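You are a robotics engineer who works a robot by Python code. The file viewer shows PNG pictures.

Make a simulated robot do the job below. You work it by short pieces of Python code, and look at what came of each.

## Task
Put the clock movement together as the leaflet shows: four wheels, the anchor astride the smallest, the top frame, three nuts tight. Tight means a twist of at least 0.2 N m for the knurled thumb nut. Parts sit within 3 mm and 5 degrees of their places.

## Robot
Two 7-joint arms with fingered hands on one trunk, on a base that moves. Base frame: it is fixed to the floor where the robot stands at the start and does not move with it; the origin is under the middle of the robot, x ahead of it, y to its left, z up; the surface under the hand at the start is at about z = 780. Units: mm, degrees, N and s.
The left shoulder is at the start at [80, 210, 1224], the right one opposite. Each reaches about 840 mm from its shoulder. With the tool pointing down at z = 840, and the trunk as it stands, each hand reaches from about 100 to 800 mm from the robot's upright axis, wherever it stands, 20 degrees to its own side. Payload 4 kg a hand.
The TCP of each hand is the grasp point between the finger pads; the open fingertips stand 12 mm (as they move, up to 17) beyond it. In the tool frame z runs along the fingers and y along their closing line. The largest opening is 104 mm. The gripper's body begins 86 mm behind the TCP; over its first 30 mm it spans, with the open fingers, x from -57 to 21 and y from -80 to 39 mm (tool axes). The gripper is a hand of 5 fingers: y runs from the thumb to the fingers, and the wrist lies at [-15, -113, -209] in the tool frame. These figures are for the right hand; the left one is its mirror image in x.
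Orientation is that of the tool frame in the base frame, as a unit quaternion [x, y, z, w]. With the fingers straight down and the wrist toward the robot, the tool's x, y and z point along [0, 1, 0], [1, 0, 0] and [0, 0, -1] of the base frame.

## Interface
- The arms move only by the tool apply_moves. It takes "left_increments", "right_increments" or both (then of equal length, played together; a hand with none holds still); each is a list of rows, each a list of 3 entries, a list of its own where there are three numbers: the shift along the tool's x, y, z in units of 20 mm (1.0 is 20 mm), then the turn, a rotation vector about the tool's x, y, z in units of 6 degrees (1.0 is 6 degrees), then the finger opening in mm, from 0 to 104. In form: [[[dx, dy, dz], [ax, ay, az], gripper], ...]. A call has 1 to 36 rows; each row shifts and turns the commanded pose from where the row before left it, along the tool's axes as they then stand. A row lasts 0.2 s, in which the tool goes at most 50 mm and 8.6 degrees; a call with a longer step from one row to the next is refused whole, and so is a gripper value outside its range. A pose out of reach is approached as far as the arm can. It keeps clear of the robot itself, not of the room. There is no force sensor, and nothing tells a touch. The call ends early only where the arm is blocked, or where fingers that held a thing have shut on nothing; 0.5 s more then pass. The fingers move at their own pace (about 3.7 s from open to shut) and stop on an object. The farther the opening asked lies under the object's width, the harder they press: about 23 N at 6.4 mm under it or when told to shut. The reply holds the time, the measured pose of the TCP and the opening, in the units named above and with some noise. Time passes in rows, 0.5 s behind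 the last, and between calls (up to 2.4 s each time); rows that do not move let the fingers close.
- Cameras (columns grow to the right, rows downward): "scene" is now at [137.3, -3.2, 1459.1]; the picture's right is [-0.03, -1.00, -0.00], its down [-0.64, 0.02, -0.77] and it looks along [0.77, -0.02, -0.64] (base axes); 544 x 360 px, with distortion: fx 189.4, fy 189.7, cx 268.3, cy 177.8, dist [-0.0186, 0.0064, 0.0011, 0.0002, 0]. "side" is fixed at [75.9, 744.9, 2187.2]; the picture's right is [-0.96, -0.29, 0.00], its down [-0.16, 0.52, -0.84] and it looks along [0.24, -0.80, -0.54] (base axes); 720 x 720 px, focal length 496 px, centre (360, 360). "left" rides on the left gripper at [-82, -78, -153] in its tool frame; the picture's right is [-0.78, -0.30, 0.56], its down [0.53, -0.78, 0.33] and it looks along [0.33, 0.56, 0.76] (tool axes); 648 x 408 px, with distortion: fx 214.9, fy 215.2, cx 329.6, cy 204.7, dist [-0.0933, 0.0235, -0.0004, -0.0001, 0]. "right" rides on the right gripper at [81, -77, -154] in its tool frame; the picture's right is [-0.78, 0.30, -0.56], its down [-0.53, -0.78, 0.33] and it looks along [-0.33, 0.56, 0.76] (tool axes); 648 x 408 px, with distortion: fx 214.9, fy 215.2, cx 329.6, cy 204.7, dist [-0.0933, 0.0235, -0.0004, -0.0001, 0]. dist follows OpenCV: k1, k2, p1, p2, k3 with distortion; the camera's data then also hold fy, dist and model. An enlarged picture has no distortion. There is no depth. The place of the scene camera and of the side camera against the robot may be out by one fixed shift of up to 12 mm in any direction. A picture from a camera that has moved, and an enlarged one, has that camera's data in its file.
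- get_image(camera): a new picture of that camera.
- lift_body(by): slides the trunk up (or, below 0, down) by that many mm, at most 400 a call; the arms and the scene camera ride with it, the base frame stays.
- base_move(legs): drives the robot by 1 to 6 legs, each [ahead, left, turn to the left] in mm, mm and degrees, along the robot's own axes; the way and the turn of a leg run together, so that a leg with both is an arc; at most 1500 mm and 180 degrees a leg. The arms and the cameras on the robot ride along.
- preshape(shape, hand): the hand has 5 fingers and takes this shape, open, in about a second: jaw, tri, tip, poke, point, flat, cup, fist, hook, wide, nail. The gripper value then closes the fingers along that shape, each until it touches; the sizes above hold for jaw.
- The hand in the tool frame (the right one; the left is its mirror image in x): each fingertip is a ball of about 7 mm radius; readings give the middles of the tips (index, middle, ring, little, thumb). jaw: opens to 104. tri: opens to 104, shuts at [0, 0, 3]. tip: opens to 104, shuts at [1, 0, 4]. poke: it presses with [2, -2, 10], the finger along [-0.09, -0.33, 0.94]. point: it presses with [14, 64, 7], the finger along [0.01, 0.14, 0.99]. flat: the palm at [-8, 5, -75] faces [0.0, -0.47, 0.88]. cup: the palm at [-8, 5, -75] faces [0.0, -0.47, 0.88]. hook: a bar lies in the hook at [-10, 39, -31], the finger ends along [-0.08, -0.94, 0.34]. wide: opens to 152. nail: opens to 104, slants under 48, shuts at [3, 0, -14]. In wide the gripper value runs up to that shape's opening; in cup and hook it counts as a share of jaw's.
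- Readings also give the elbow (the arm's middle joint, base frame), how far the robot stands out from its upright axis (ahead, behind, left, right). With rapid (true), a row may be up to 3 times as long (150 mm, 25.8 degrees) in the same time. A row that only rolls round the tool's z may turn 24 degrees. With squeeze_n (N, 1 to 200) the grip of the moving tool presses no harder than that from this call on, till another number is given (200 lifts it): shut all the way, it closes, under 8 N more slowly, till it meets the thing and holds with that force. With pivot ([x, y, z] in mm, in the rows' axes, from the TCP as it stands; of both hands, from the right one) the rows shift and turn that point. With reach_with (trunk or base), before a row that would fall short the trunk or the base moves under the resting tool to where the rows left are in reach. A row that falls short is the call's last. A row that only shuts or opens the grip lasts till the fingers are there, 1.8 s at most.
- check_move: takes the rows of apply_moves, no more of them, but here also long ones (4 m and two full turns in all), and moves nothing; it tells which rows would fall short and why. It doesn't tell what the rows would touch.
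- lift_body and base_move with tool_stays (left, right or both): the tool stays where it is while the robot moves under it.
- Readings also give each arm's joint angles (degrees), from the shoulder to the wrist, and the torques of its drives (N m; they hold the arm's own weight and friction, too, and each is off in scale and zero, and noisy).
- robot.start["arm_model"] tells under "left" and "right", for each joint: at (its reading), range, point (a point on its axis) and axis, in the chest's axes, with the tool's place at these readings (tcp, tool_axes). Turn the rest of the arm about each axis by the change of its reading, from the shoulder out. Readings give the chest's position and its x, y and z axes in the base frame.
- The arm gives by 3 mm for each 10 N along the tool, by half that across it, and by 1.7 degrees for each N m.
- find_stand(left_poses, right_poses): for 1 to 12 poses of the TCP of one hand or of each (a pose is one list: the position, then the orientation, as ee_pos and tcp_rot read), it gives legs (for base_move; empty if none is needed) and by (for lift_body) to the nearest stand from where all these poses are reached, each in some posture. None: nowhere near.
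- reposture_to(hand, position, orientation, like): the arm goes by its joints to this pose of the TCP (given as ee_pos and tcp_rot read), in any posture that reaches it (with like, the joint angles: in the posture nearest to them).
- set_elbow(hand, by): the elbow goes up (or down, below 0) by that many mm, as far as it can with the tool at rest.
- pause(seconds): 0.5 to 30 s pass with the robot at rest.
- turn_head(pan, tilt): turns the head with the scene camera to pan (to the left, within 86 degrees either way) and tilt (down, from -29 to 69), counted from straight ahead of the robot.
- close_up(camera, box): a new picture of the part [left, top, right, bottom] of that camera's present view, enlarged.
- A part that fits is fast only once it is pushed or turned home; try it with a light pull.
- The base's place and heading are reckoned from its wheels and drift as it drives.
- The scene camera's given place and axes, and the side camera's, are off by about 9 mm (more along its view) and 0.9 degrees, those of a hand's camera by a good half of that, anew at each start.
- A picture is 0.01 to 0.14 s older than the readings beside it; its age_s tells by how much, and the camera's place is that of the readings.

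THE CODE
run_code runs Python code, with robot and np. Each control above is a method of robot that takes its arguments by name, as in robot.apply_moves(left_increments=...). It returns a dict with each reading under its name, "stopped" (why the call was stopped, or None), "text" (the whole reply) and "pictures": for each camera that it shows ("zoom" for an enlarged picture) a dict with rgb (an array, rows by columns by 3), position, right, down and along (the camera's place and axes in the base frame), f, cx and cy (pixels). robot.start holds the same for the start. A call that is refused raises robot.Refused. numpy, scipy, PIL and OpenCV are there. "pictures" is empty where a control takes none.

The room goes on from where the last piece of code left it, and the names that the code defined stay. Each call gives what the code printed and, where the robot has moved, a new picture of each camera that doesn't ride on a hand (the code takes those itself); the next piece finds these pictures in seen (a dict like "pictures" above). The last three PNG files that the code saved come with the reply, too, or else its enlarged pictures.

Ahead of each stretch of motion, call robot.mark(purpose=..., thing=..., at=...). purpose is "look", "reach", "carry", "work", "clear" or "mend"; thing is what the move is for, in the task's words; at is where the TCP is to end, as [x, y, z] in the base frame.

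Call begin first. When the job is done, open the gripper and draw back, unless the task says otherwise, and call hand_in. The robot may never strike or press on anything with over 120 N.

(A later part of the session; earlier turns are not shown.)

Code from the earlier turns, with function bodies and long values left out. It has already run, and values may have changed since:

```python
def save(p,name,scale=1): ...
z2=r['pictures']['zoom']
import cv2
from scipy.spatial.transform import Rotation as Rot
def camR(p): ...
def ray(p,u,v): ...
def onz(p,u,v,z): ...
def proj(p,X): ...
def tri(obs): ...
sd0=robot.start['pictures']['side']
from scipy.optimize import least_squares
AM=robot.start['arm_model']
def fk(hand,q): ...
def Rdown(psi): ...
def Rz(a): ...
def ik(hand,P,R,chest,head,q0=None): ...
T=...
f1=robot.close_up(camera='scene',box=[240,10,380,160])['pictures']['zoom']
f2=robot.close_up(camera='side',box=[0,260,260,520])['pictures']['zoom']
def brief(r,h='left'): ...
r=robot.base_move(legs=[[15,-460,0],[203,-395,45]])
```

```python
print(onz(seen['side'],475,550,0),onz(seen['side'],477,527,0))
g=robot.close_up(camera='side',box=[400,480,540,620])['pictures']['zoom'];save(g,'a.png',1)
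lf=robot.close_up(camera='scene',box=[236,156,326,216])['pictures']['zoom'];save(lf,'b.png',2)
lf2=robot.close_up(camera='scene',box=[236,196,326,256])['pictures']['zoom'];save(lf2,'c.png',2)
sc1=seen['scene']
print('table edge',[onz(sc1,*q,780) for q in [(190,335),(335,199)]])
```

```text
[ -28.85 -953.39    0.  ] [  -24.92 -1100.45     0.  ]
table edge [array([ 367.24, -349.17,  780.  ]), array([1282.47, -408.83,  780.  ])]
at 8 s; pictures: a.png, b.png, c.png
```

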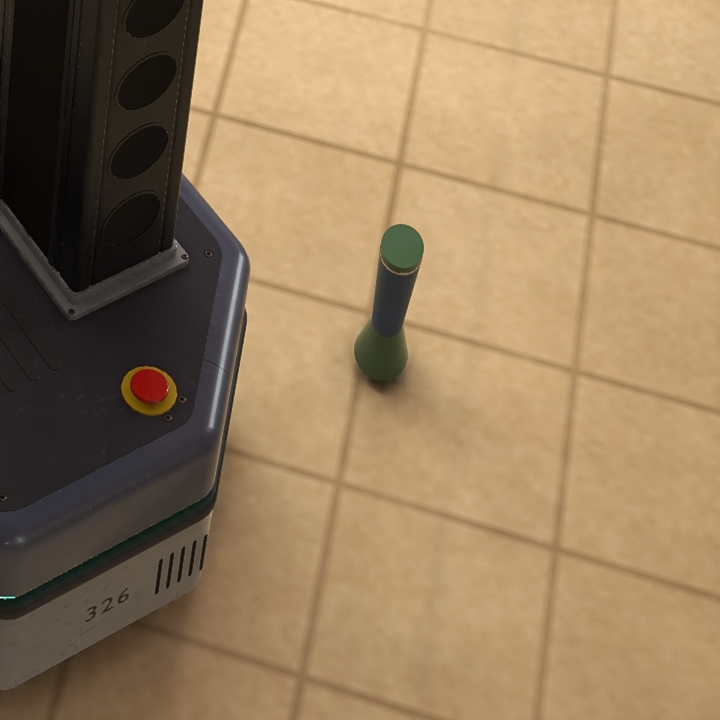

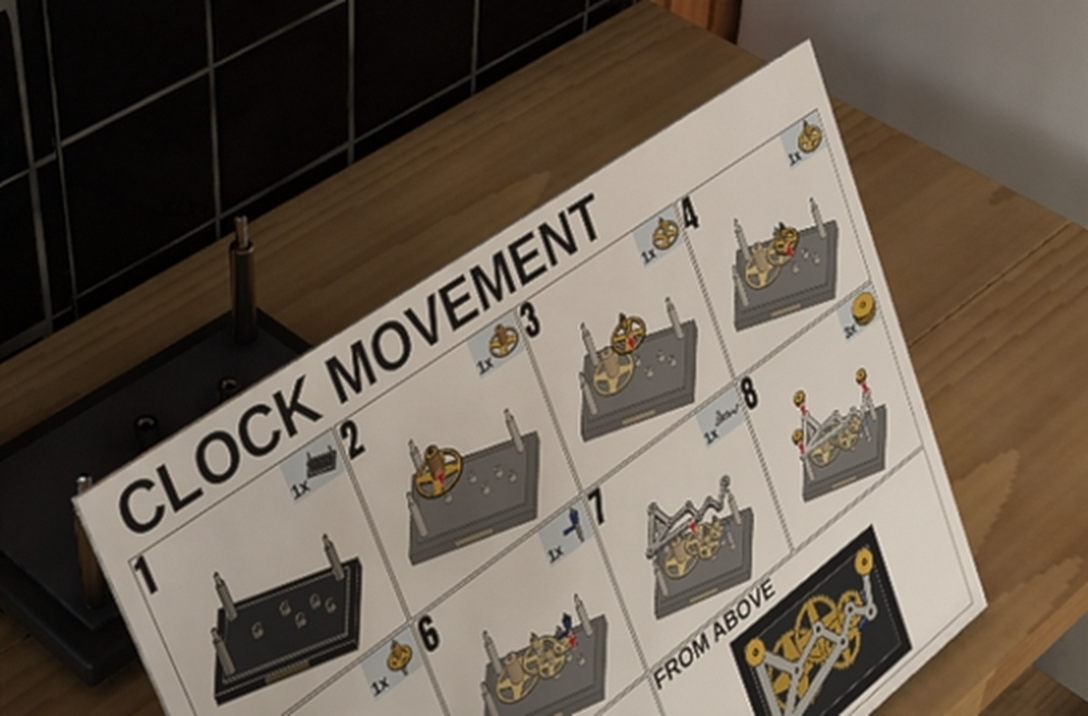

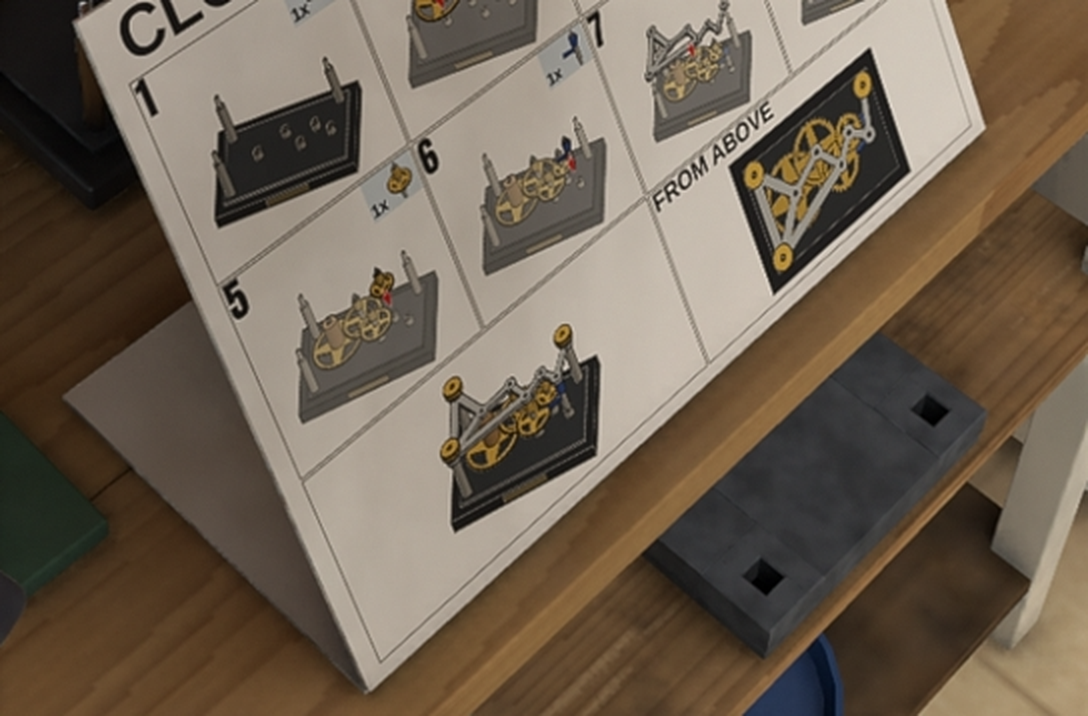

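```python
pr1=robot.get_image(camera='right')['pictures']['right']; save(pr1,'a.png',2)
pl1=robot.get_image(camera='left')['pictures']['left']; save(pl1,'b.png',2)
save(sc1,'c.png',2)
```

```text
at 8 s; pictures: a.png, b.png, c.png
```

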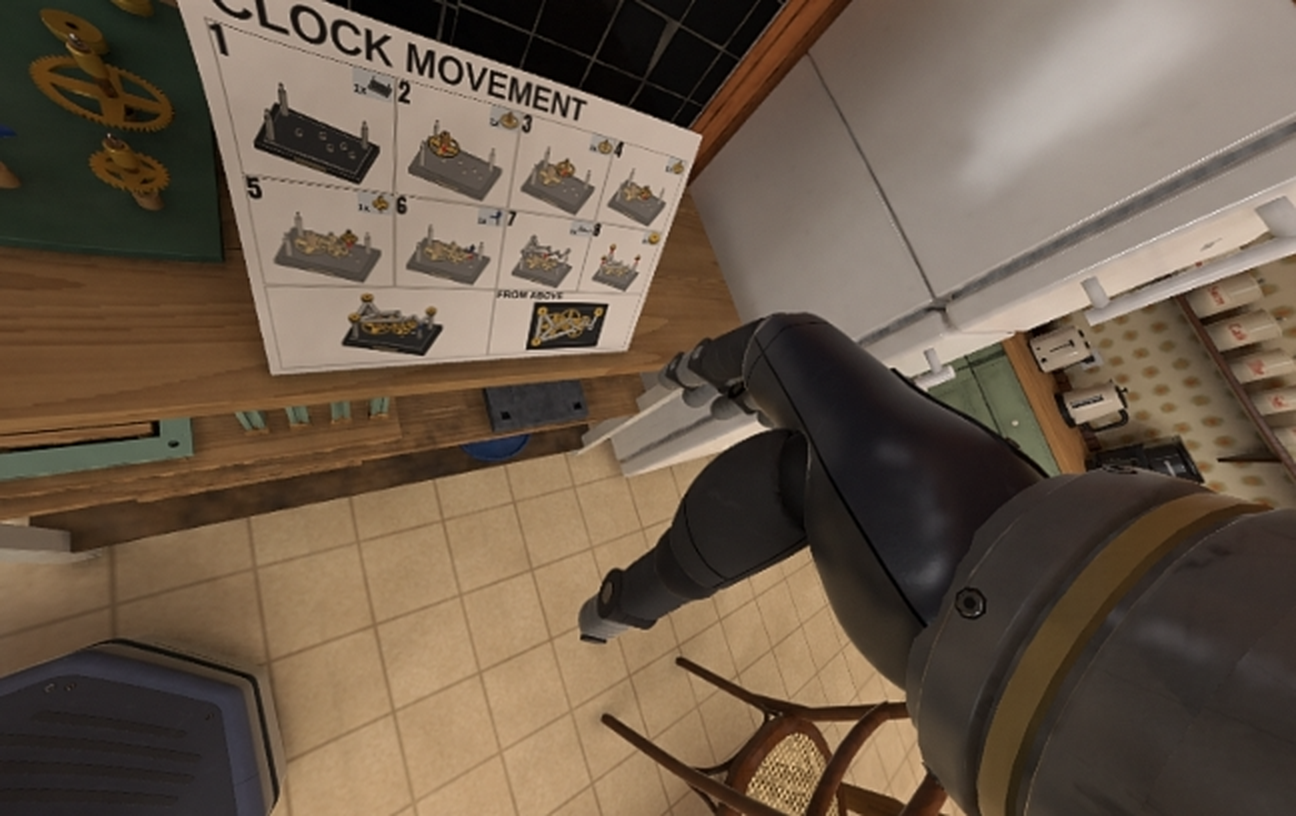

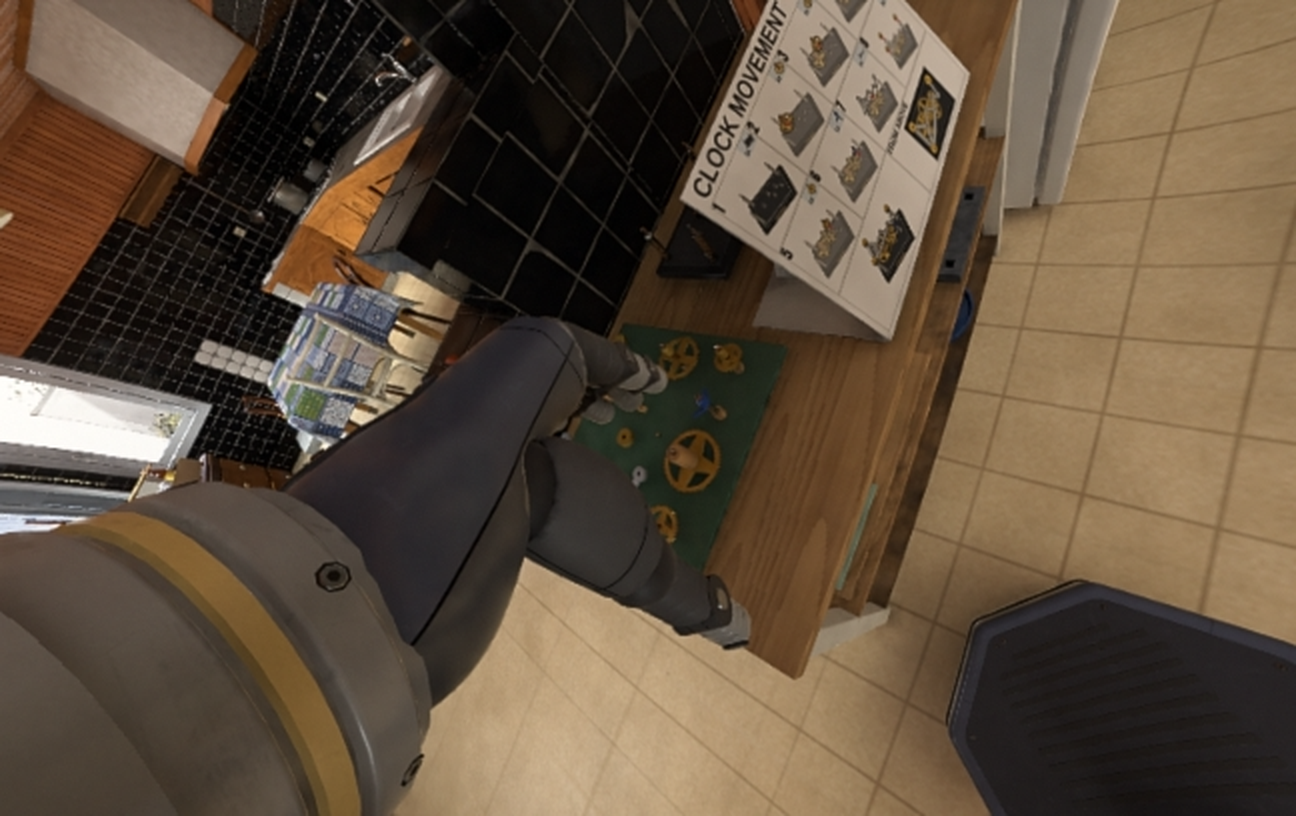

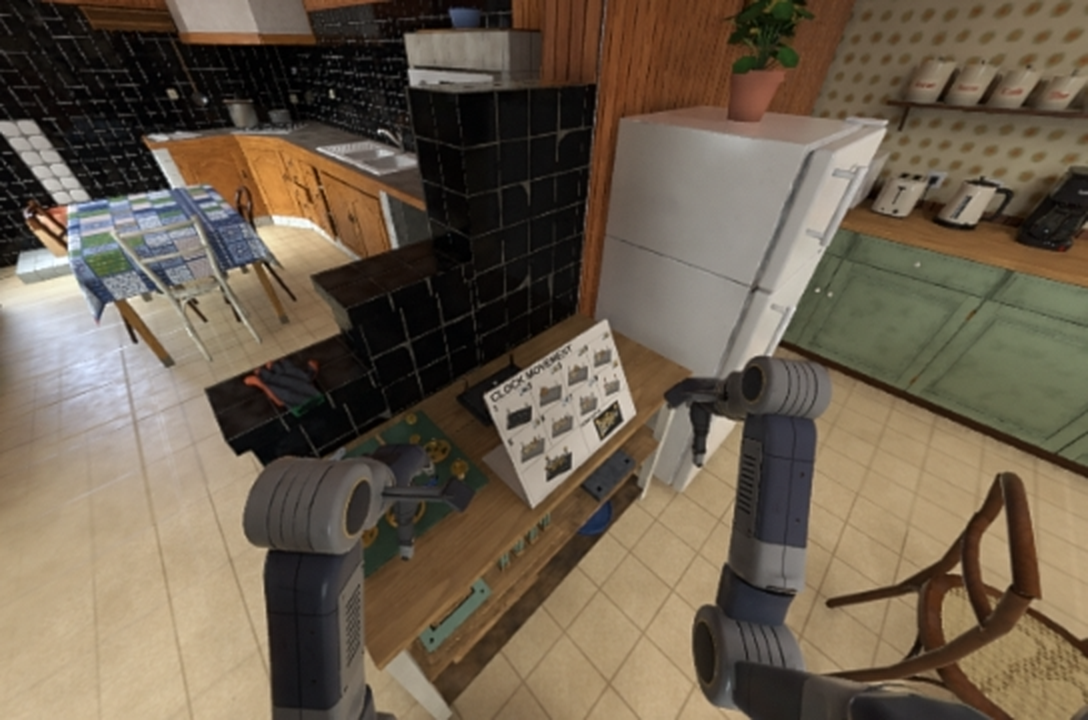

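```python
def zoom(cam,box,name=None,s=1):
    p=robot.close_up(camera=cam,box=[float(b) for b in box])['pictures']['zoom']
    if name: save(p,name,s)
    return p
la=zoom('right',[195,35,305,105],'a.png',2);lb=zoom('right',[245,60,355,150],'b.png',2);lc=zoom('right',[225,125,333,190],'c.png',2)
print('corner',tri([(pl1,795/2,679/2),(sc1,379/2,668/2)]))
print('leaf BL',tri([(pl1,890/2,340/2),(sc1,532/2,506/2),(pr1,272/2,374/2)]))
print('leaf BR',tri([(pl1,969/2,74/2),(sc1,636/2,412/2),(pr1,627/2,350/2)]))
print('leaf TL',tri([(pl1,681/2,198/2),(sc1,483/2,394/2)]))
print('leaf TR',tri([(sc1,607/2,320/2),(pr1,702/2,134/2)]))
print('edge',[onz(pr1,q[0]/2,q[1]/2,780) for q in [(0,420),(300,392),(640,362)]],[onz(pl1,q[0]/2,q[1]/2,780) for q in [(795,679),(1008,0)]])
print('legs',onz(pl1,888/2,622/2,0),onz(pl1,998/2,256/2,0),onz(pr1,578/2,454/2,0))
```

```text
corner (array([ 366.23, -344.3 ,  784.  ]), array([2.92, 2.92]))
leaf BL (array([ 748.1 , -346.14,  808.84]), array([4.5 , 2.41, 6.9 ]))
leaf BR (array([1131.14, -373.93,  820.82]), array([5.  , 3.06, 7.87]))
leaf TL (array([ 765.04, -197.73, 1042.25]), array([0.18, 0.18]))
leaf TR (array([1101.7 , -264.32, 1084.44]), array([0.03, 0.03]))
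edge [array([ 596.71, -341.49,  780.  ]), array([ 767.11, -348.39,  780.  ]), array([1183.91, -371.6 ,  780.  ])] [array([ 363.27, -340.84,  780.  ]), array([1304.96, -399.1 ,  780.  ])]
legs [ 370.62 -336.92    0.  ] [1434.6  -408.25    0.  ] [1437.57 -379.9     0.  ]
at 8 s; pictures: a.png, b.png, c.png
```

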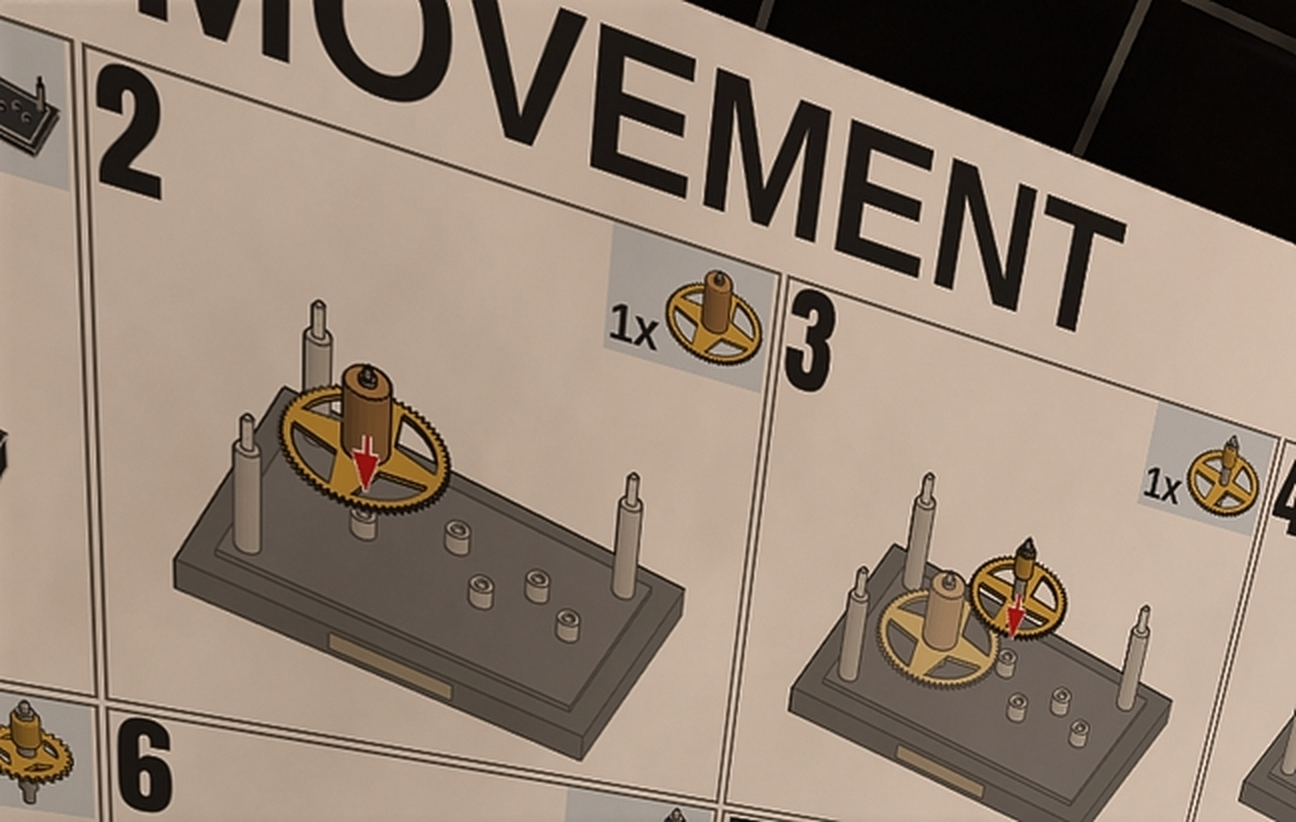

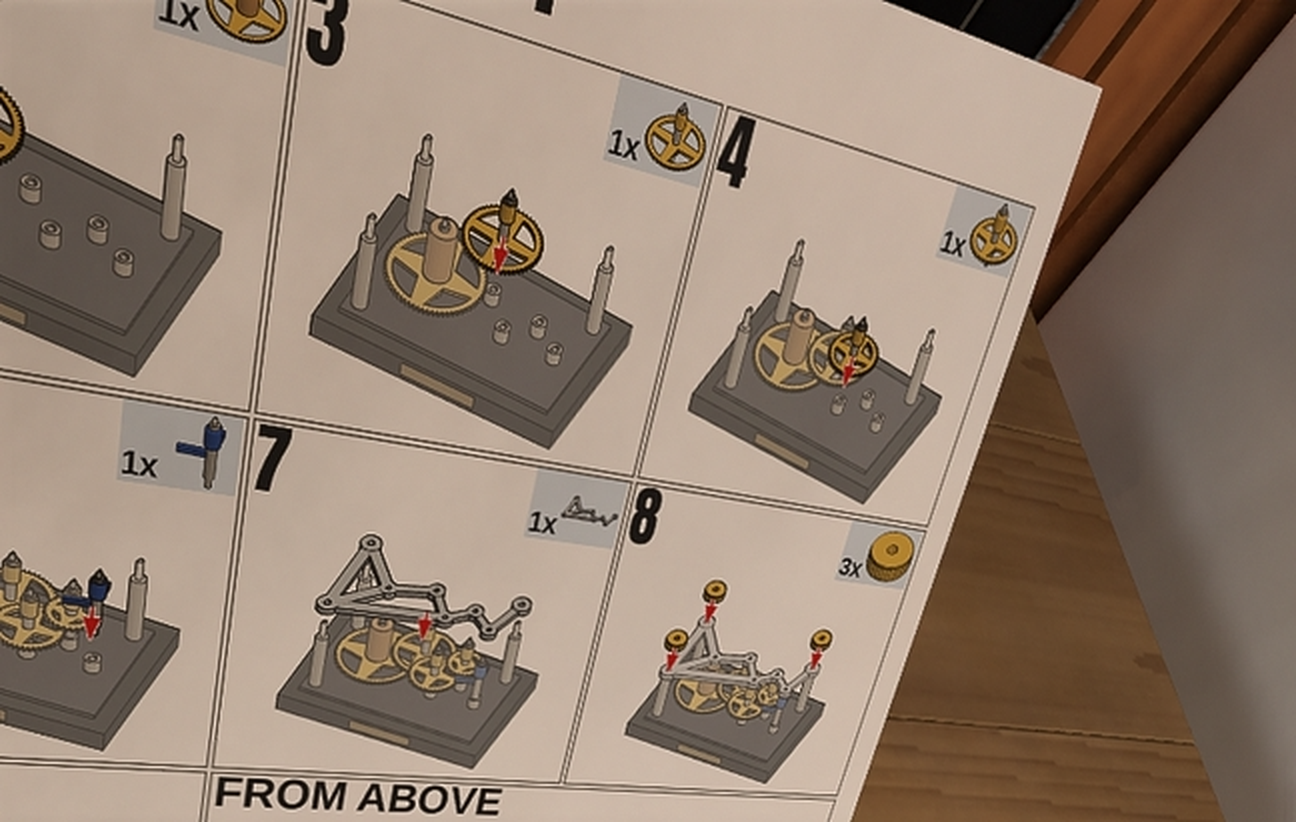

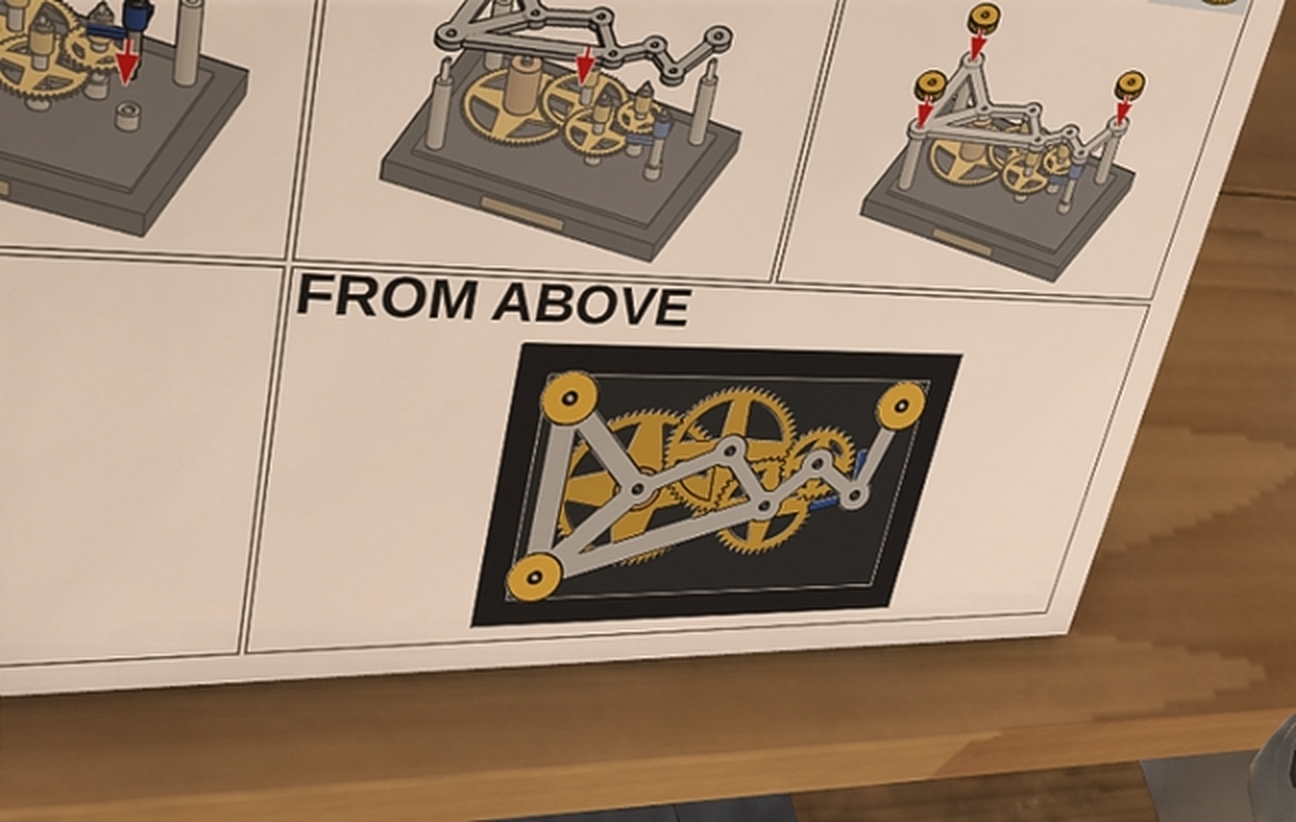

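```python
robot.mark(purpose='reach',thing='clock movement',at=[967,-269,1134])
r=robot.base_move(legs=[[383,-267,0]]);brief(r)
robot.mark(purpose='look',thing='clock movement',at=list(r['left_ee_pos']))
r=robot.turn_head(pan=58,tilt=56);brief(r)
```

```text
t 11.0 stopped None pos [966.5, -271.4, 1136.0] rot [0.393, 0.92, -0.001, 0.0] open 103.9 q [-5.4, 18.1, -3.4, 133.2, -4.8, -114.6, 5.6] elbow [765.4, -408.3, 1072.9] base [797.2, -664.5, 43.7] chest [798.0, -661.5, 1363.2]
t 12.7 stopped None pos [968.5, -269.4, 1134.2] rot [0.393, 0.919, -0.002, 0.0] open 103.9 q [-5.4, 18.2, -3.4, 133.1, -4.8, -114.5, 5.6] elbow [765.4, -408.3, 1072.9] base [797.3, -664.5, 43.7] chest [800.2, -660.7, 1363.6]
at 13 s; pictures: scene, side
```

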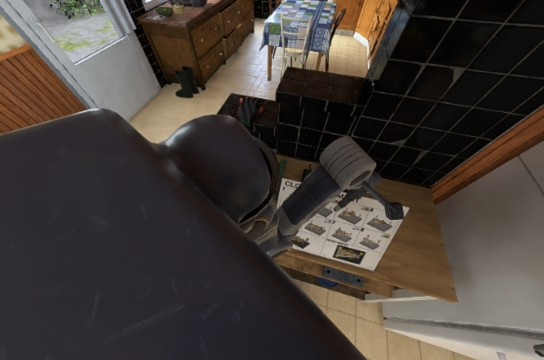

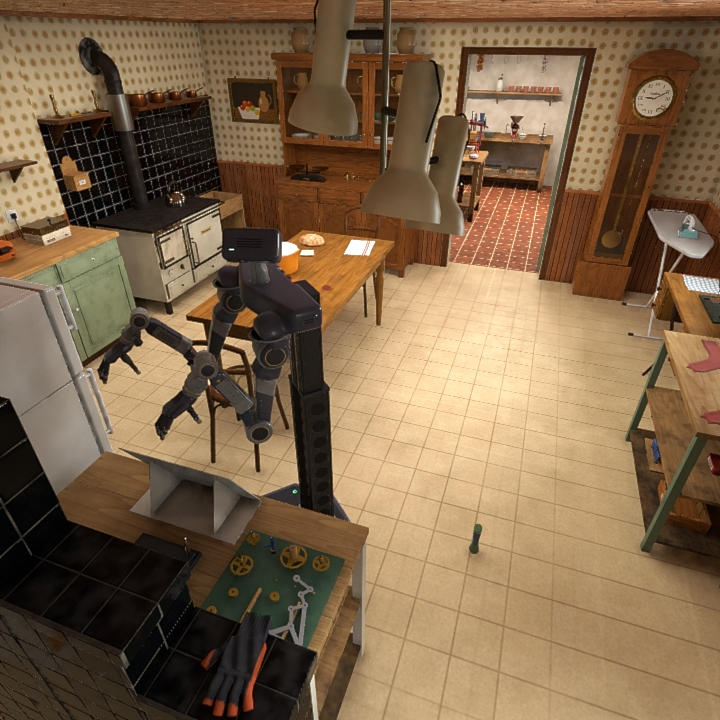

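```python
for i in range(5):
    r=robot.get_image(camera='left');p=r['pictures']['left'];print(p['position'],p['right']*1000,p['along']*1000,r.get('left_ee_pos'),r.get('clock'))
print(r.keys(),r['text'])
pl2=p;save(pl2,'a.png',2)
pr2=robot.get_image(camera='right')['pictures']['right'];save(pr2,'b.png',2)
print(robot.check_move(left_increments=[[[0,0,0],[0,0,0],104]])['text'])
print([m for m in dir(robot) if not m.startswith('_')])
```

```text
[ 970.7 -384.7 1287.3] [ 321.9 -765.8 -556.6] [ 168.2  624.9 -762.4] None None
[ 970.7 -384.7 1287.3] [ 321.9 -765.8 -556.6] [ 168.2  624.9 -762.4] None None
[ 970.7 -384.7 1287.3] [ 321.9 -765.8 -556.6] [ 168.2  624.9 -762.4] None None
[ 970.7 -384.7 1287.3] [ 321.9 -765.8 -556.6] [ 168.2  624.9 -762.4] None None
[ 970.7 -384.7 1287.3] [ 321.9 -765.8 -556.6] [ 168.2  624.9 -762.4] None None
dict_keys(['stopped', 'text', 'taken', 'pictures']) taken
every row is in reach
left fingertips at the last pose, as now bent (base frame): [[1014.0, -236.0, 1132.0], [1003.0, -223.0, 1131.0], [992.0, -210.0, 1135.0], [979.0, -201.0, 1154.0], [925.0, -312.0, 1133.0]]
['Refused', 'start']
at 13 s; pictures: scene, side, a.png, b.png
```

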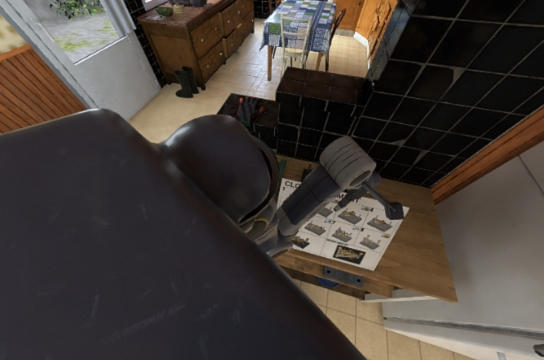

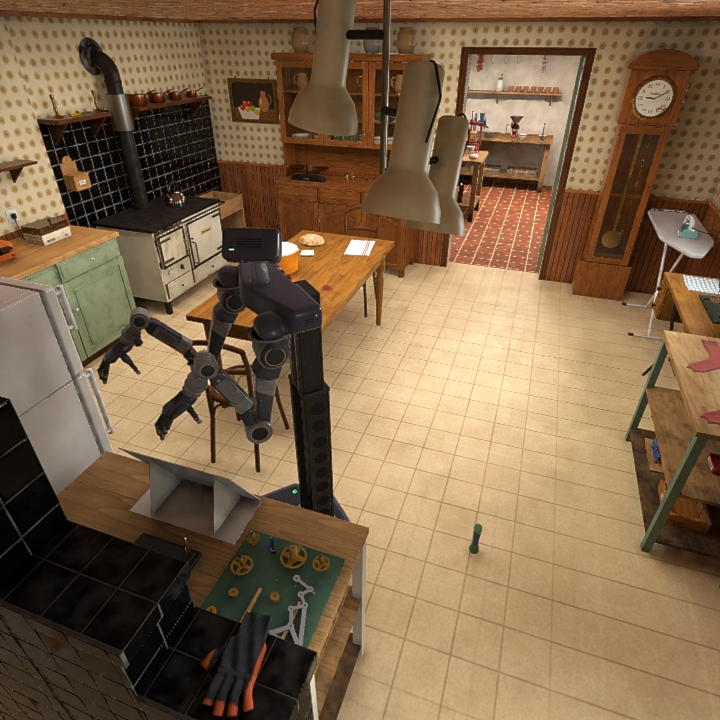

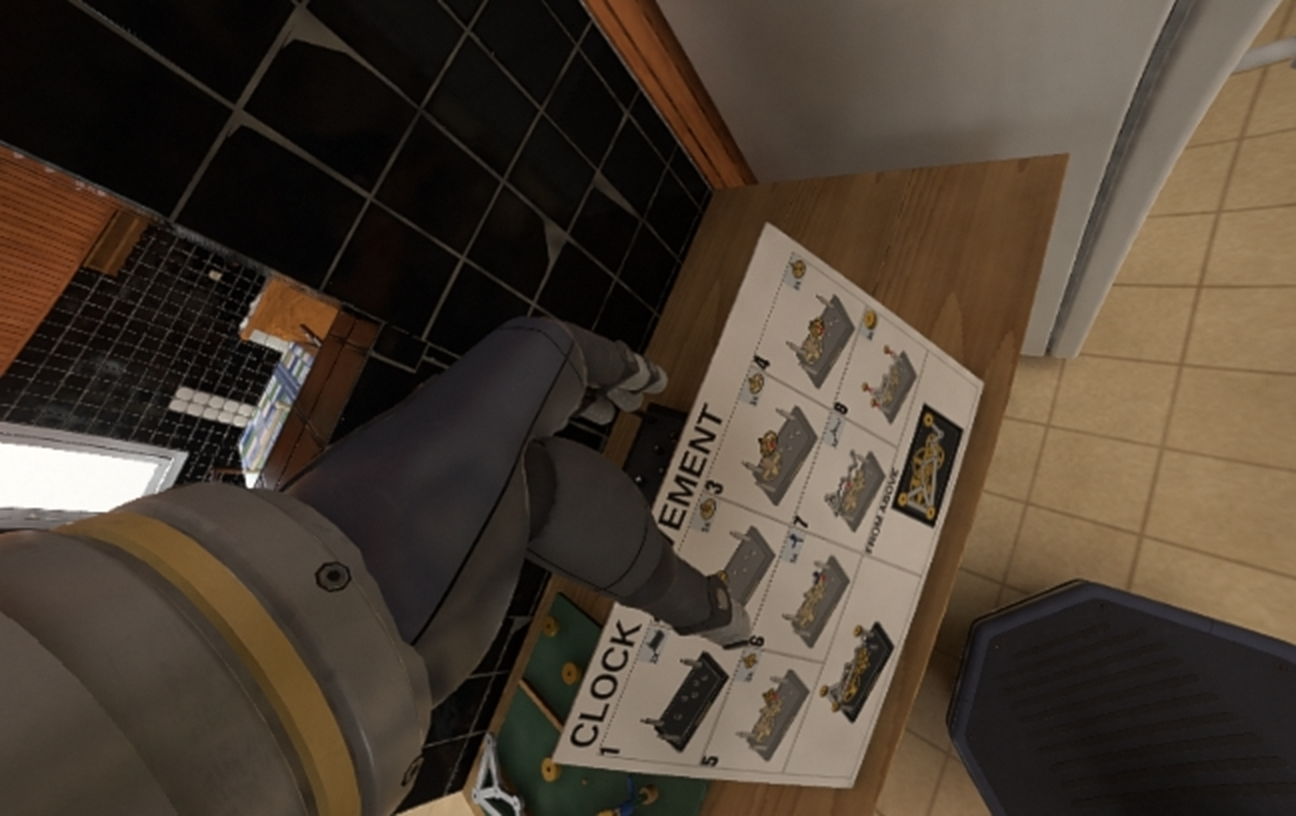

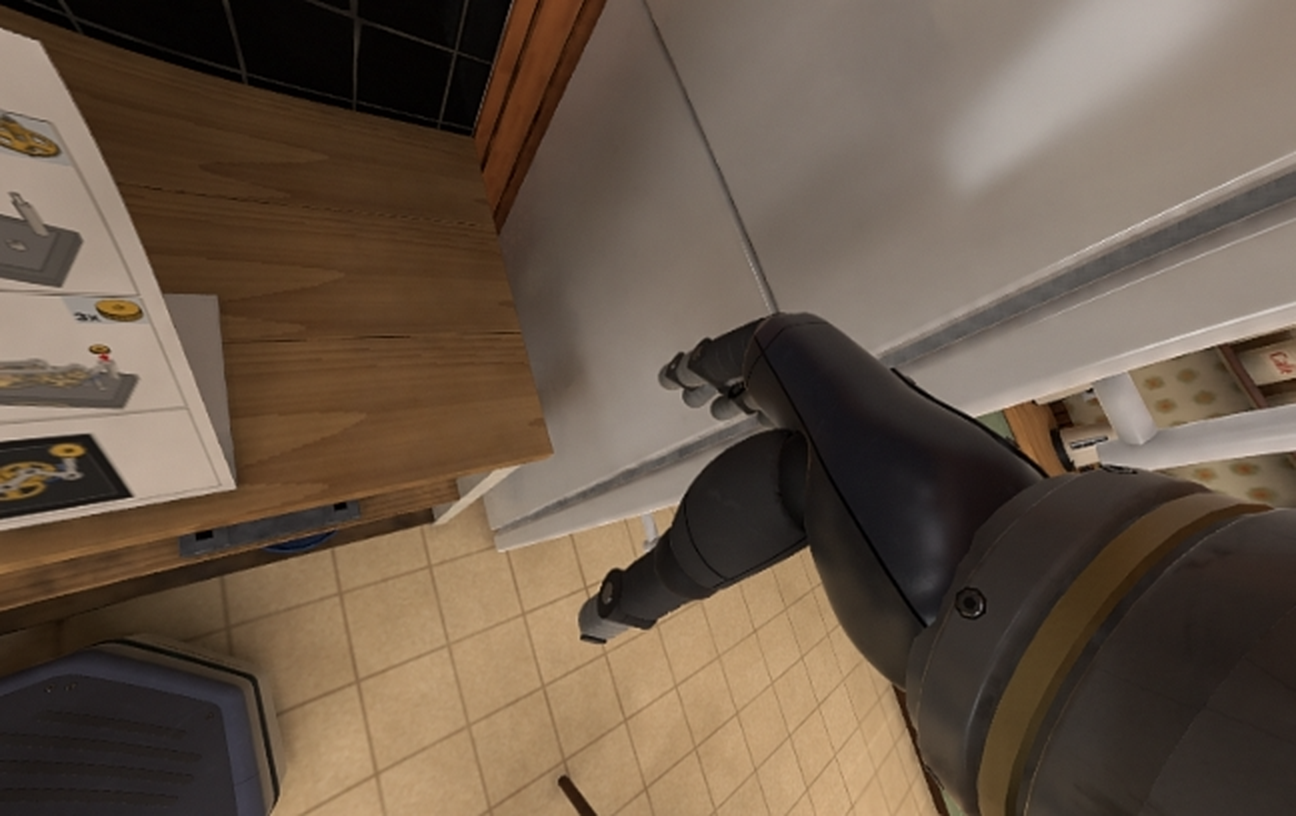

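```python
import time,pickle
from scipy.spatial.transform import Slerp
def orth(M):
    u,s,vt=np.linalg.svd(M);return u@vt
RTC=orth(np.array([[-0.777,-0.2955,0.5558],[0.5337,-0.7775,0.3328],[0.3338,0.5552,0.7617]]).T); PTC=np.array([-82.3,-77.7,-152.7])
def toolpose(p=None):
    if p is None: p=robot.get_image(camera='left')['pictures']['left']
    R=orth(camR(p))@RTC.T; return np.array(p['position'])-R@PTC,R
def yaw(R): return np.degrees(np.arctan2(R[1,1],R[0,1]))
LOG=[]
def rows_for(P0,R0,way,step=45,rstep=8):
    rows=[];P,R=P0.copy(),R0.copy();poses=[]
    for w in way:
        P1,R1,g=np.array(w[0],float),w[1],w[2]; st=w[3] if len(w)>3 else step
        rv=Rot.from_matrix(R.T@R1).as_rotvec()
        n=max(1,int(np.ceil(max(np.linalg.norm(P1-P)/st,np.degrees(np.linalg.norm(rv))/rstep)-1e-6)))
        Pa,Ra=P.copy(),R.copy()
        for i in range(1,n+1):
            Pn=Pa+(P1-Pa)*i/n;Rn=Ra@Rot.from_rotvec(rv*i/n).as_matrix()
            rows.append([(R.T@(Pn-P)/20).tolist(),(np.degrees(rv)/n/6).tolist(),float(g)]);P,R=Pn,Rn;poses.append((P,R))
    return rows,poses
def status(r):
    global last,PM,RM
    last=r;PM,RM=toolpose();LOG.append((r['left_ee_pos'],r['left_tcp_rot'],PM,RM,r['left_joint angles'],r['left_joint torques'],r['left_opening'],r['left_fingertips'],r['left_shape']))
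    print('t',r['clock'],'stop',r['stopped'],'| cam-tcp',PM,'yaw %.2f'%yaw(RM),'z-tilt',np.degrees(RM[:2,2]),'| read',r['left_ee_pos'],'open',r['left_opening'],'\n   q',r['left_joint angles'],'tq',r['left_joint torques'],'elbow',r['left_elbow'],'chest',r['chest position'])
def go(way,step=45,**kw):
    global CP,CR
    rows,poses=rows_for(CP,CR,way,step)
    r=robot.apply_moves(left_increments=rows,**kw);CP,CR=poses[-1];status(r);print('   cmd',CP,'err',PM-CP)
    if r['stopped']: print(r['text'])
    return r
V={}
V['v0']=[pl2]+[zoom('left',b) for b in ([340,90,448,158],[440,160,548,228],[240,340,348,408],[380,340,488,408],[340,160,448,228],[340,230,448,298])]
robot.mark(purpose='reach',thing='great wheel',at=[535,-150,950])
r=robot.preshape(shape='tri',hand='left');status(r);print(r['left_fingertips'])
CP,CR=PM.copy(),RM.copy()
r=go([((700,-170,1100),Rdown(60),60)]);print(r['left_fingertips'])
t=time.time();p=robot.get_image(camera='left')['pictures']['left'];print(time.time()-t);save(p,'a.png',2);V['v1']=[p]
```

```text
t 13.6 stop None | cam-tcp [ 969.27 -271.62 1134.6 ] yaw 43.74 z-tilt [-0.17 -0.  ] | read [968.4, -269.5, 1134.2] open 102.3 
   q [-5.4, 18.2, -3.4, 133.1, -4.8, -114.5, 5.6] tq [-0.1, 5.48, -0.65, 2.64, -0.05, 0.8, -0.01] elbow [765.4, -408.3, 1072.9] chest [800.1, -660.8, 1363.6]
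[[-7.5, 58.3, 2.4], [9.0, 58.2, 3.9], [24.8, -6.8, -51.8], [36.4, -9.0, -54.8], [0.1, -59.2, 1.4]]
t 15.7 stop None | cam-tcp [ 698.82 -170.75 1100.37] yaw 59.82 z-tilt [0.19 0.04] | read [698.8, -169.3, 1100.0] open 59.4 
   q [43.1, 12.0, 28.5, 129.6, 27.3, -115.2, -38.7] tq [-0.47, 4.28, -0.71, 3.28, 0.62, 0.69, 0.05] elbow [723.7, -411.2, 1067.6] chest [799.7, -660.8, 1364.0]
   cmd [ 700. -170. 1100.] err [-1.18 -0.75  0.37]
[[-8.3, 37.2, 4.0], [8.6, 37.5, 2.4], [25.3, -7.2, -55.0], [37.4, -7.7, -62.0], [-0.4, -37.8, 3.1]]
0.4675271511077881
at 16 s; pictures: scene, side, a.png
```

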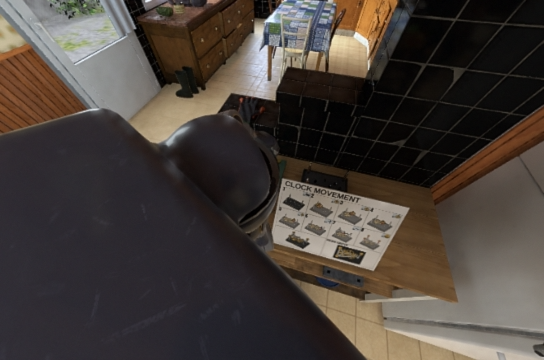

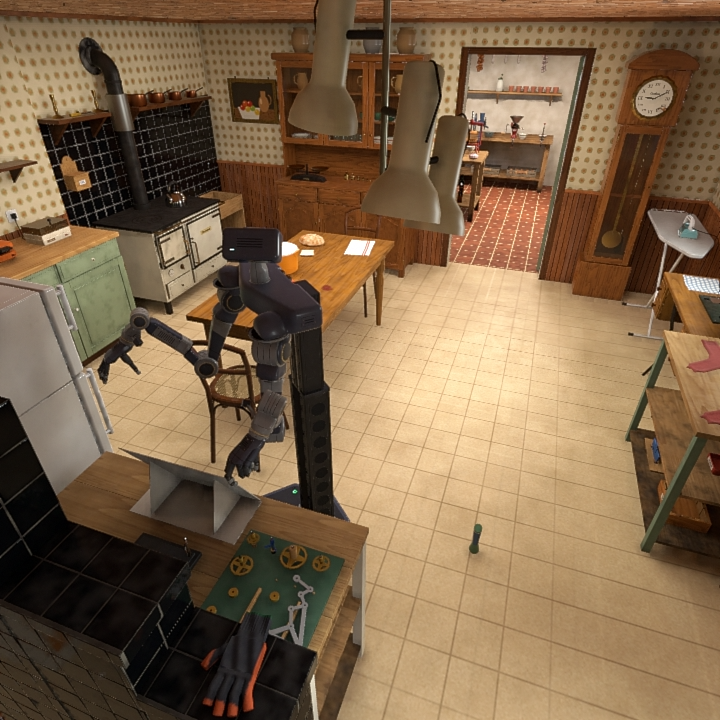

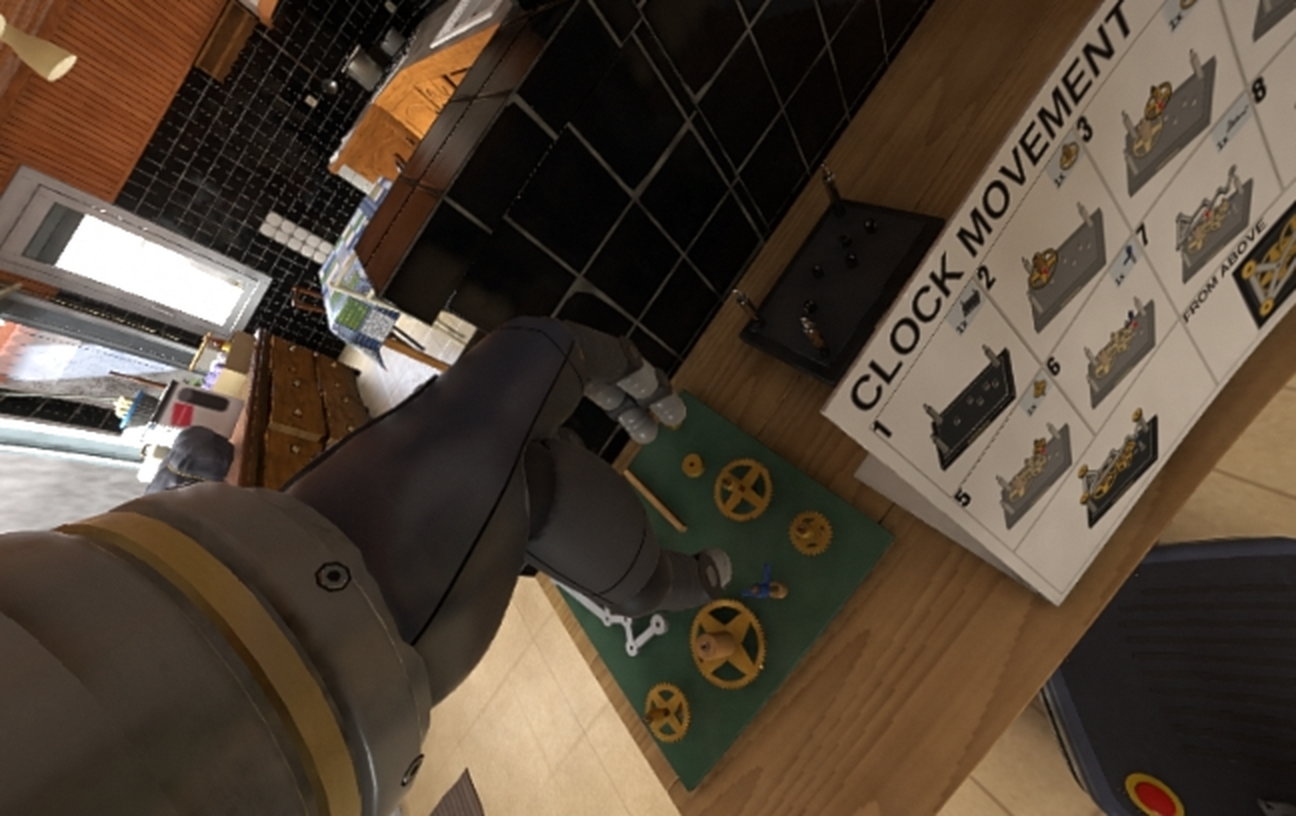

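```python
def scan(name,reg,cam='left',w=104,h=65):
    if name not in V: V[name]=[robot.get_image(camera=cam)['pictures'][cam]]
    x0,y0,x1,y1=reg
    nx=max(1,int(np.ceil((x1-x0-w)/(w*0.95)))+1);ny=max(1,int(np.ceil((y1-y0-h)/(h*0.95)))+1)
    for x in np.linspace(x0,x1-w,nx):
        for y in np.linspace(y0,y1-h,ny):
            V[name].append(zoom(cam,[x,y,x+w,y+h]))
def sample(name,D):
    # D: directions in the camera's own axes (...,3)
    out=np.zeros(D.shape[:2]+(3,),np.uint8);best=np.full(D.shape[:2],-1e9)
    x=D[...,0]/D[...,2];y=D[...,1]/D[...,2]
    for p in V[name]:
        H,W=p['rgb'].shape[:2]
        if p.get('dist') is not None:
            k1,k2,p1,p2,_=p['dist'];r2=x*x+y*y;k=1+k1*r2+k2*r2*r2
            u=p['f']*(x*k+2*p1*x*y+p2*(r2+2*x*x))+p['cx'];v=p['fy']*(y*k+p1*(r2+2*y*y)+2*p2*x*y)+p['cy']
        else: u=p['f']*x+p['cx'];v=p['f']*y+p['cy']
        u=u-0.5;v=v-0.5
        m=np.minimum(np.minimum(u,W-1-u),np.minimum(v,H-1-v))
        s=np.where((m>=0)&(D[...,2]>0),m+(0 if p['f']<300 else 1000),-1e10);sel=s>best
        if sel.any():
            im=cv2.remap(p['rgb'],u.astype(np.float32),v.astype(np.float32),cv2.INTER_CUBIC,borderMode=cv2.BORDER_REPLICATE)
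            out[sel]=im[sel];best[sel]=s[sel]
    return out
t=time.time();scan('v1',[290,60,600,390]);print(time.time()-t,len(V['v1']),[round(p['f']) for p in V['v1']])
V['s1']=[seen['scene'],zoom('scene',[285,150,365,203])]
print('leafTL',tri([(pl2,553/2,763/2),(V['v1'][0],821/2,411/2)]),'BL',tri([(pl2,852/2,787/2),(V['v1'][0],1058/2,604/2)]))
print('great',onz(V['v1'][0],705/2,646/2,865))
save(V['s1'][1],'a.png',2)
```

```text
21.351816654205322 25 [215, 1243, 1309, 1327, 1315, 1259, 1177, 1191, 1258, 1277, 1262, 1204, 1129, 1155, 1165, 1181, 1168, 1154, 1126, 1154, 1138, 1136, 1136, 1148, 1180]
leafTL (array([ 771.13, -193.97, 1041.04]), array([1.69, 1.69])) BL (array([ 762.66, -343.61,  787.11]), array([0.86, 0.86]))
great [ 565.12 -145.66  865.  ]
at 16 s; pictures: a.png
```

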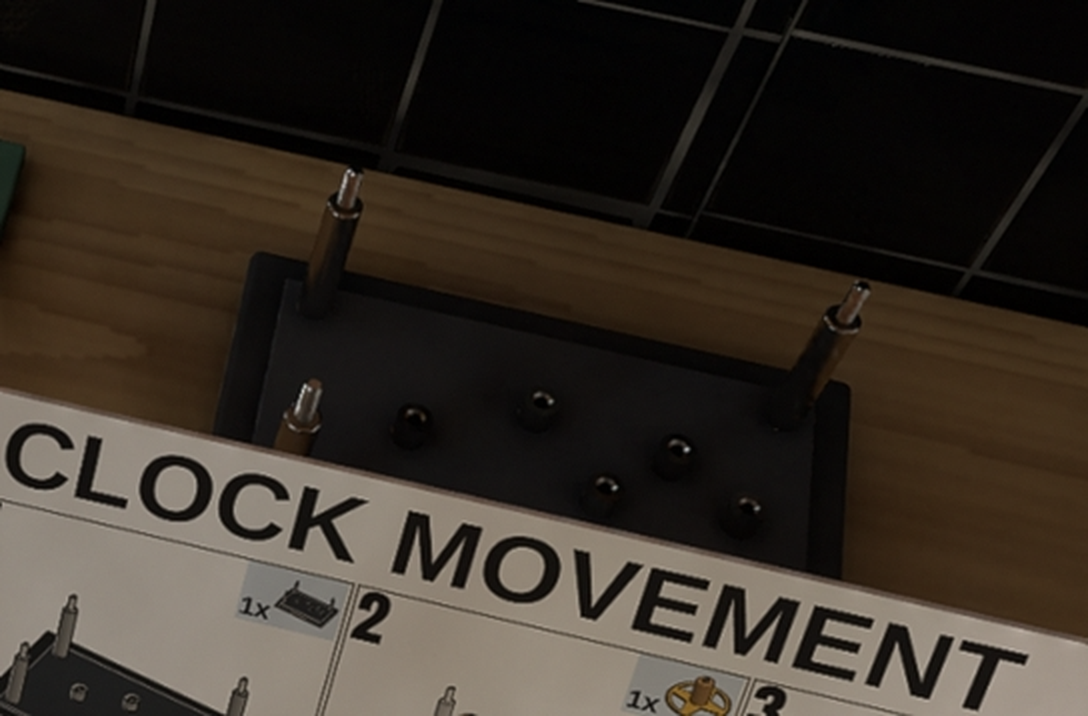

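```python
p1=V['v1'][0];s1=V['s1'][1]
for n,a,b in [('pA',(803,321),(314,381)),('pB',(734,292),(354,171)),('pC',(824,167),(864,285)),('b1',(810,305),(415,417)),('b5',(870,224),(748,510))]:
    print(n,tri([(p1,a[0]/2,a[1]/2),(s1,b[0]/2,b[1]/2)]))
print('TR',onz(pl2,767/2,222/2,1041),onz(p1,1104/2,0,1041))
EA,EB=np.array([771,-194,1041.]),onz(pl2,767/2,222/2,1041)
def segd(a,b,c,d):
    s=np.linspace(0,1,61)[:,None];P=a+(b-a)*s;t=np.clip((P-c)@(d-c)/((d-c)@(d-c)),0,1)[:,None]
    return np.linalg.norm(P-(c+(d-c)*t),axis=1).min()
T={'great':(555,-145,850),'esc':(690,-170,850),'w3':(475,-150,850),'frame':(480,10,803),'b1':(895,-25,865),'b3':(965,-40,865),'b5':(1015,-38,865),'pA':(860,-68,890),'pB':(865,32,890),'pC':(1030,20,890)}
for cz in (1364,1410,1455):
    print(cz)
    for n,P in T.items():
        out=[]
        for psi in range(-40,221,20):
            q,e,pts=ik('left',P,Rdown(psi),np.array([800,-661,cz]),43.7)
            c=np.array(P)+Rdown(psi)@PTC
            if e<1: out.append(f"{psi}:{int(segd(pts[3],pts[5],EA,EB))}/{int(segd(c,c,EA,EB))}")
        print(n,' '.join(out))
```

```text
pA (array([881.76, -57.1 , 868.09]), array([2.15, 2.15]))
pB (array([885.86,  30.77, 877.49]), array([4.92, 4.92]))
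pC (array([1054.23,    6.73,  888.13]), array([3.96, 3.96]))
b1 (array([925.14, -22.77, 811.01]), array([3.96, 3.96]))
b5 (array([1038.89,  -42.04,  818.84]), array([4.95, 4.95]))
TR [1186.97 -223.62 1041.  ] [1031.22 -210.96 1041.  ]
1364
great -40:195/332 -20:207/319 0:217/298 20:224/269 40:229/234 60:230/196 80:224/158 100:208/128 120:179/114 140:143/126 160:114/156 180:98/194 200:95/232 220:103/267
esc -40:127/197 -20:147/188 0:162/173 20:173/153 40:175/130 60:165/104 80:144/78 100:119/53 120:91/38 140:63/54 160:32/85 180:18/113 200:19/138 220:21/160
w3 -40:243/411 -20:251/399 0:252/377 20:251/348 40:250/312 60:250/274 80:247/236 100:240/205 120:225/190 140:202/196 160:176/220 180:158/255 200:149/293 220:151/331
frame 60:244/288 80:213/264 100:194/256 120:175/267 140:154/293 160:139/328 180:139/367
b1 -20:80/121 0:54/92 20:40/74 40:33/68 60:31/75 80:31/94 100:32/124 120:34/160 140:41/199 160:57/236 180:90/266
b3 -20:79/112 0:52/83 20:39/64 40:33/59 60:32/65 80:33/84 100:34/114 120:38/150 140:49/189 160:74/226
b5 -20:101/117 0:62/88 20:44/70 40:37/64 60:35/71 80:35/90 100:38/119 120:46/156 140:66/195
pA -40:76/115 -20:66/76 0:62/44 20:58/25 40:53/18 60:53/26 80:55/46 100:55/76 120:54/113 140:52/153 160:54/189 180:61/219 200:77/238 220:98/245
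pB 0:102/144 20:76/125 40:60/118 60:50/126 80:50/146 100:51/176 120:55/213 140:65/253 160:90/289
pC 0:131/144 20:85/125 40:68/118 60:63/126 80:64/146 100:72/176 120:92/213
1410
great -40:216/332 -20:225/319 0:230/298 20:233/269 40:235/234 60:234/196 80:226/158 100:209/128 120:179/114 140:144/126 160:114/156 180:100/194 200:99/232 220:109/267
esc -40:134/197 -20:151/188 0:165/173 20:175/153 40:176/130 60:165/104 80:144/78 100:119/53 120:91/38 140:63/54 160:32/85 180:19/113 200:26/138 220:34/160
w3 0:284/377 20:271/348 40:264/312 60:258/274 80:253/236 100:244/205 120:228/190 140:204/196 160:178/220 180:160/255 200:154/293 220:159/331
frame 80:242/264 100:208/256 120:184/267 140:164/293 160:156/328
b1 -20:127/121 0:84/92 20:62/74 40:50/68 60:44/75 80:42/94 100:43/124 120:47/160 140:59/199 160:83/236
b3 -20:128/112 0:82/83 20:60/64 40:50/59 60:44/65 80:42/84 100:44/114 120:50/150 140:67/189
b5 0:96/88 20:68/70 40:55/64 60:48/71 80:47/90 100:49/119 120:60/156
pA -40:110/115 -20:91/76 0:80/44 20:71/25 40:63/18 60:59/26 80:58/46 100:58/76 120:59/113 140:62/153 160:69/189 180:84/219 200:108/238 220:147/245
pB 0:148/144 20:105/125 40:83/118 60:71/126 80:69/146 100:70/176 120:76/213 140:92/253 160:129/289
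pC 20:123/125 40:97/118 60:87/126 80:86/146 100:95/176
1455
great -20:259/319 0:252/298 20:249/269 40:245/234 60:240/196 80:230/158 100:211/128 120:180/114 140:144/126 160:115/156 180:102/194 200:104/232 220:119/267
esc -40:144/197 -20:159/188 0:170/173 20:177/153 40:177/130 60:165/104 80:144/78 100:119/53 120:91/38 140:63/54 160:32/85 180:20/113 200:34/138 220:47/160
w3 20:315/348 40:288/312 60:274/274 80:263/236 100:250/205 120:232/190 140:206/196 160:181/220 180:164/255 200:160/293 220:170/331
frame 
b1 0:120/92 20:85/74 40:66/68 60:56/75 80:52/94 100:52/124 120:59/160 140:77/199
b3 0:117/83 20:83/64 40:65/59 60:55/65 80:51/84 100:52/114 120:61/150
b5 20:94/70 40:72/64 60:61/71 80:57/90 100:59/119
pA -40:153/115 -20:118/76 0:99/44 20:84/25 40:71/18 60:64/26 80:61/46 100:60/76 120:63/113 140:70/153 160:83/189 180:106/219
pB 20:139/125 40:108/118 60:92/126 80:87/146 100:88/176 120:97/213 140:120/253
pC 40:128/118 60:111/126 80:108/146
at 16 s; pictures: none, as the robot has not moved
```

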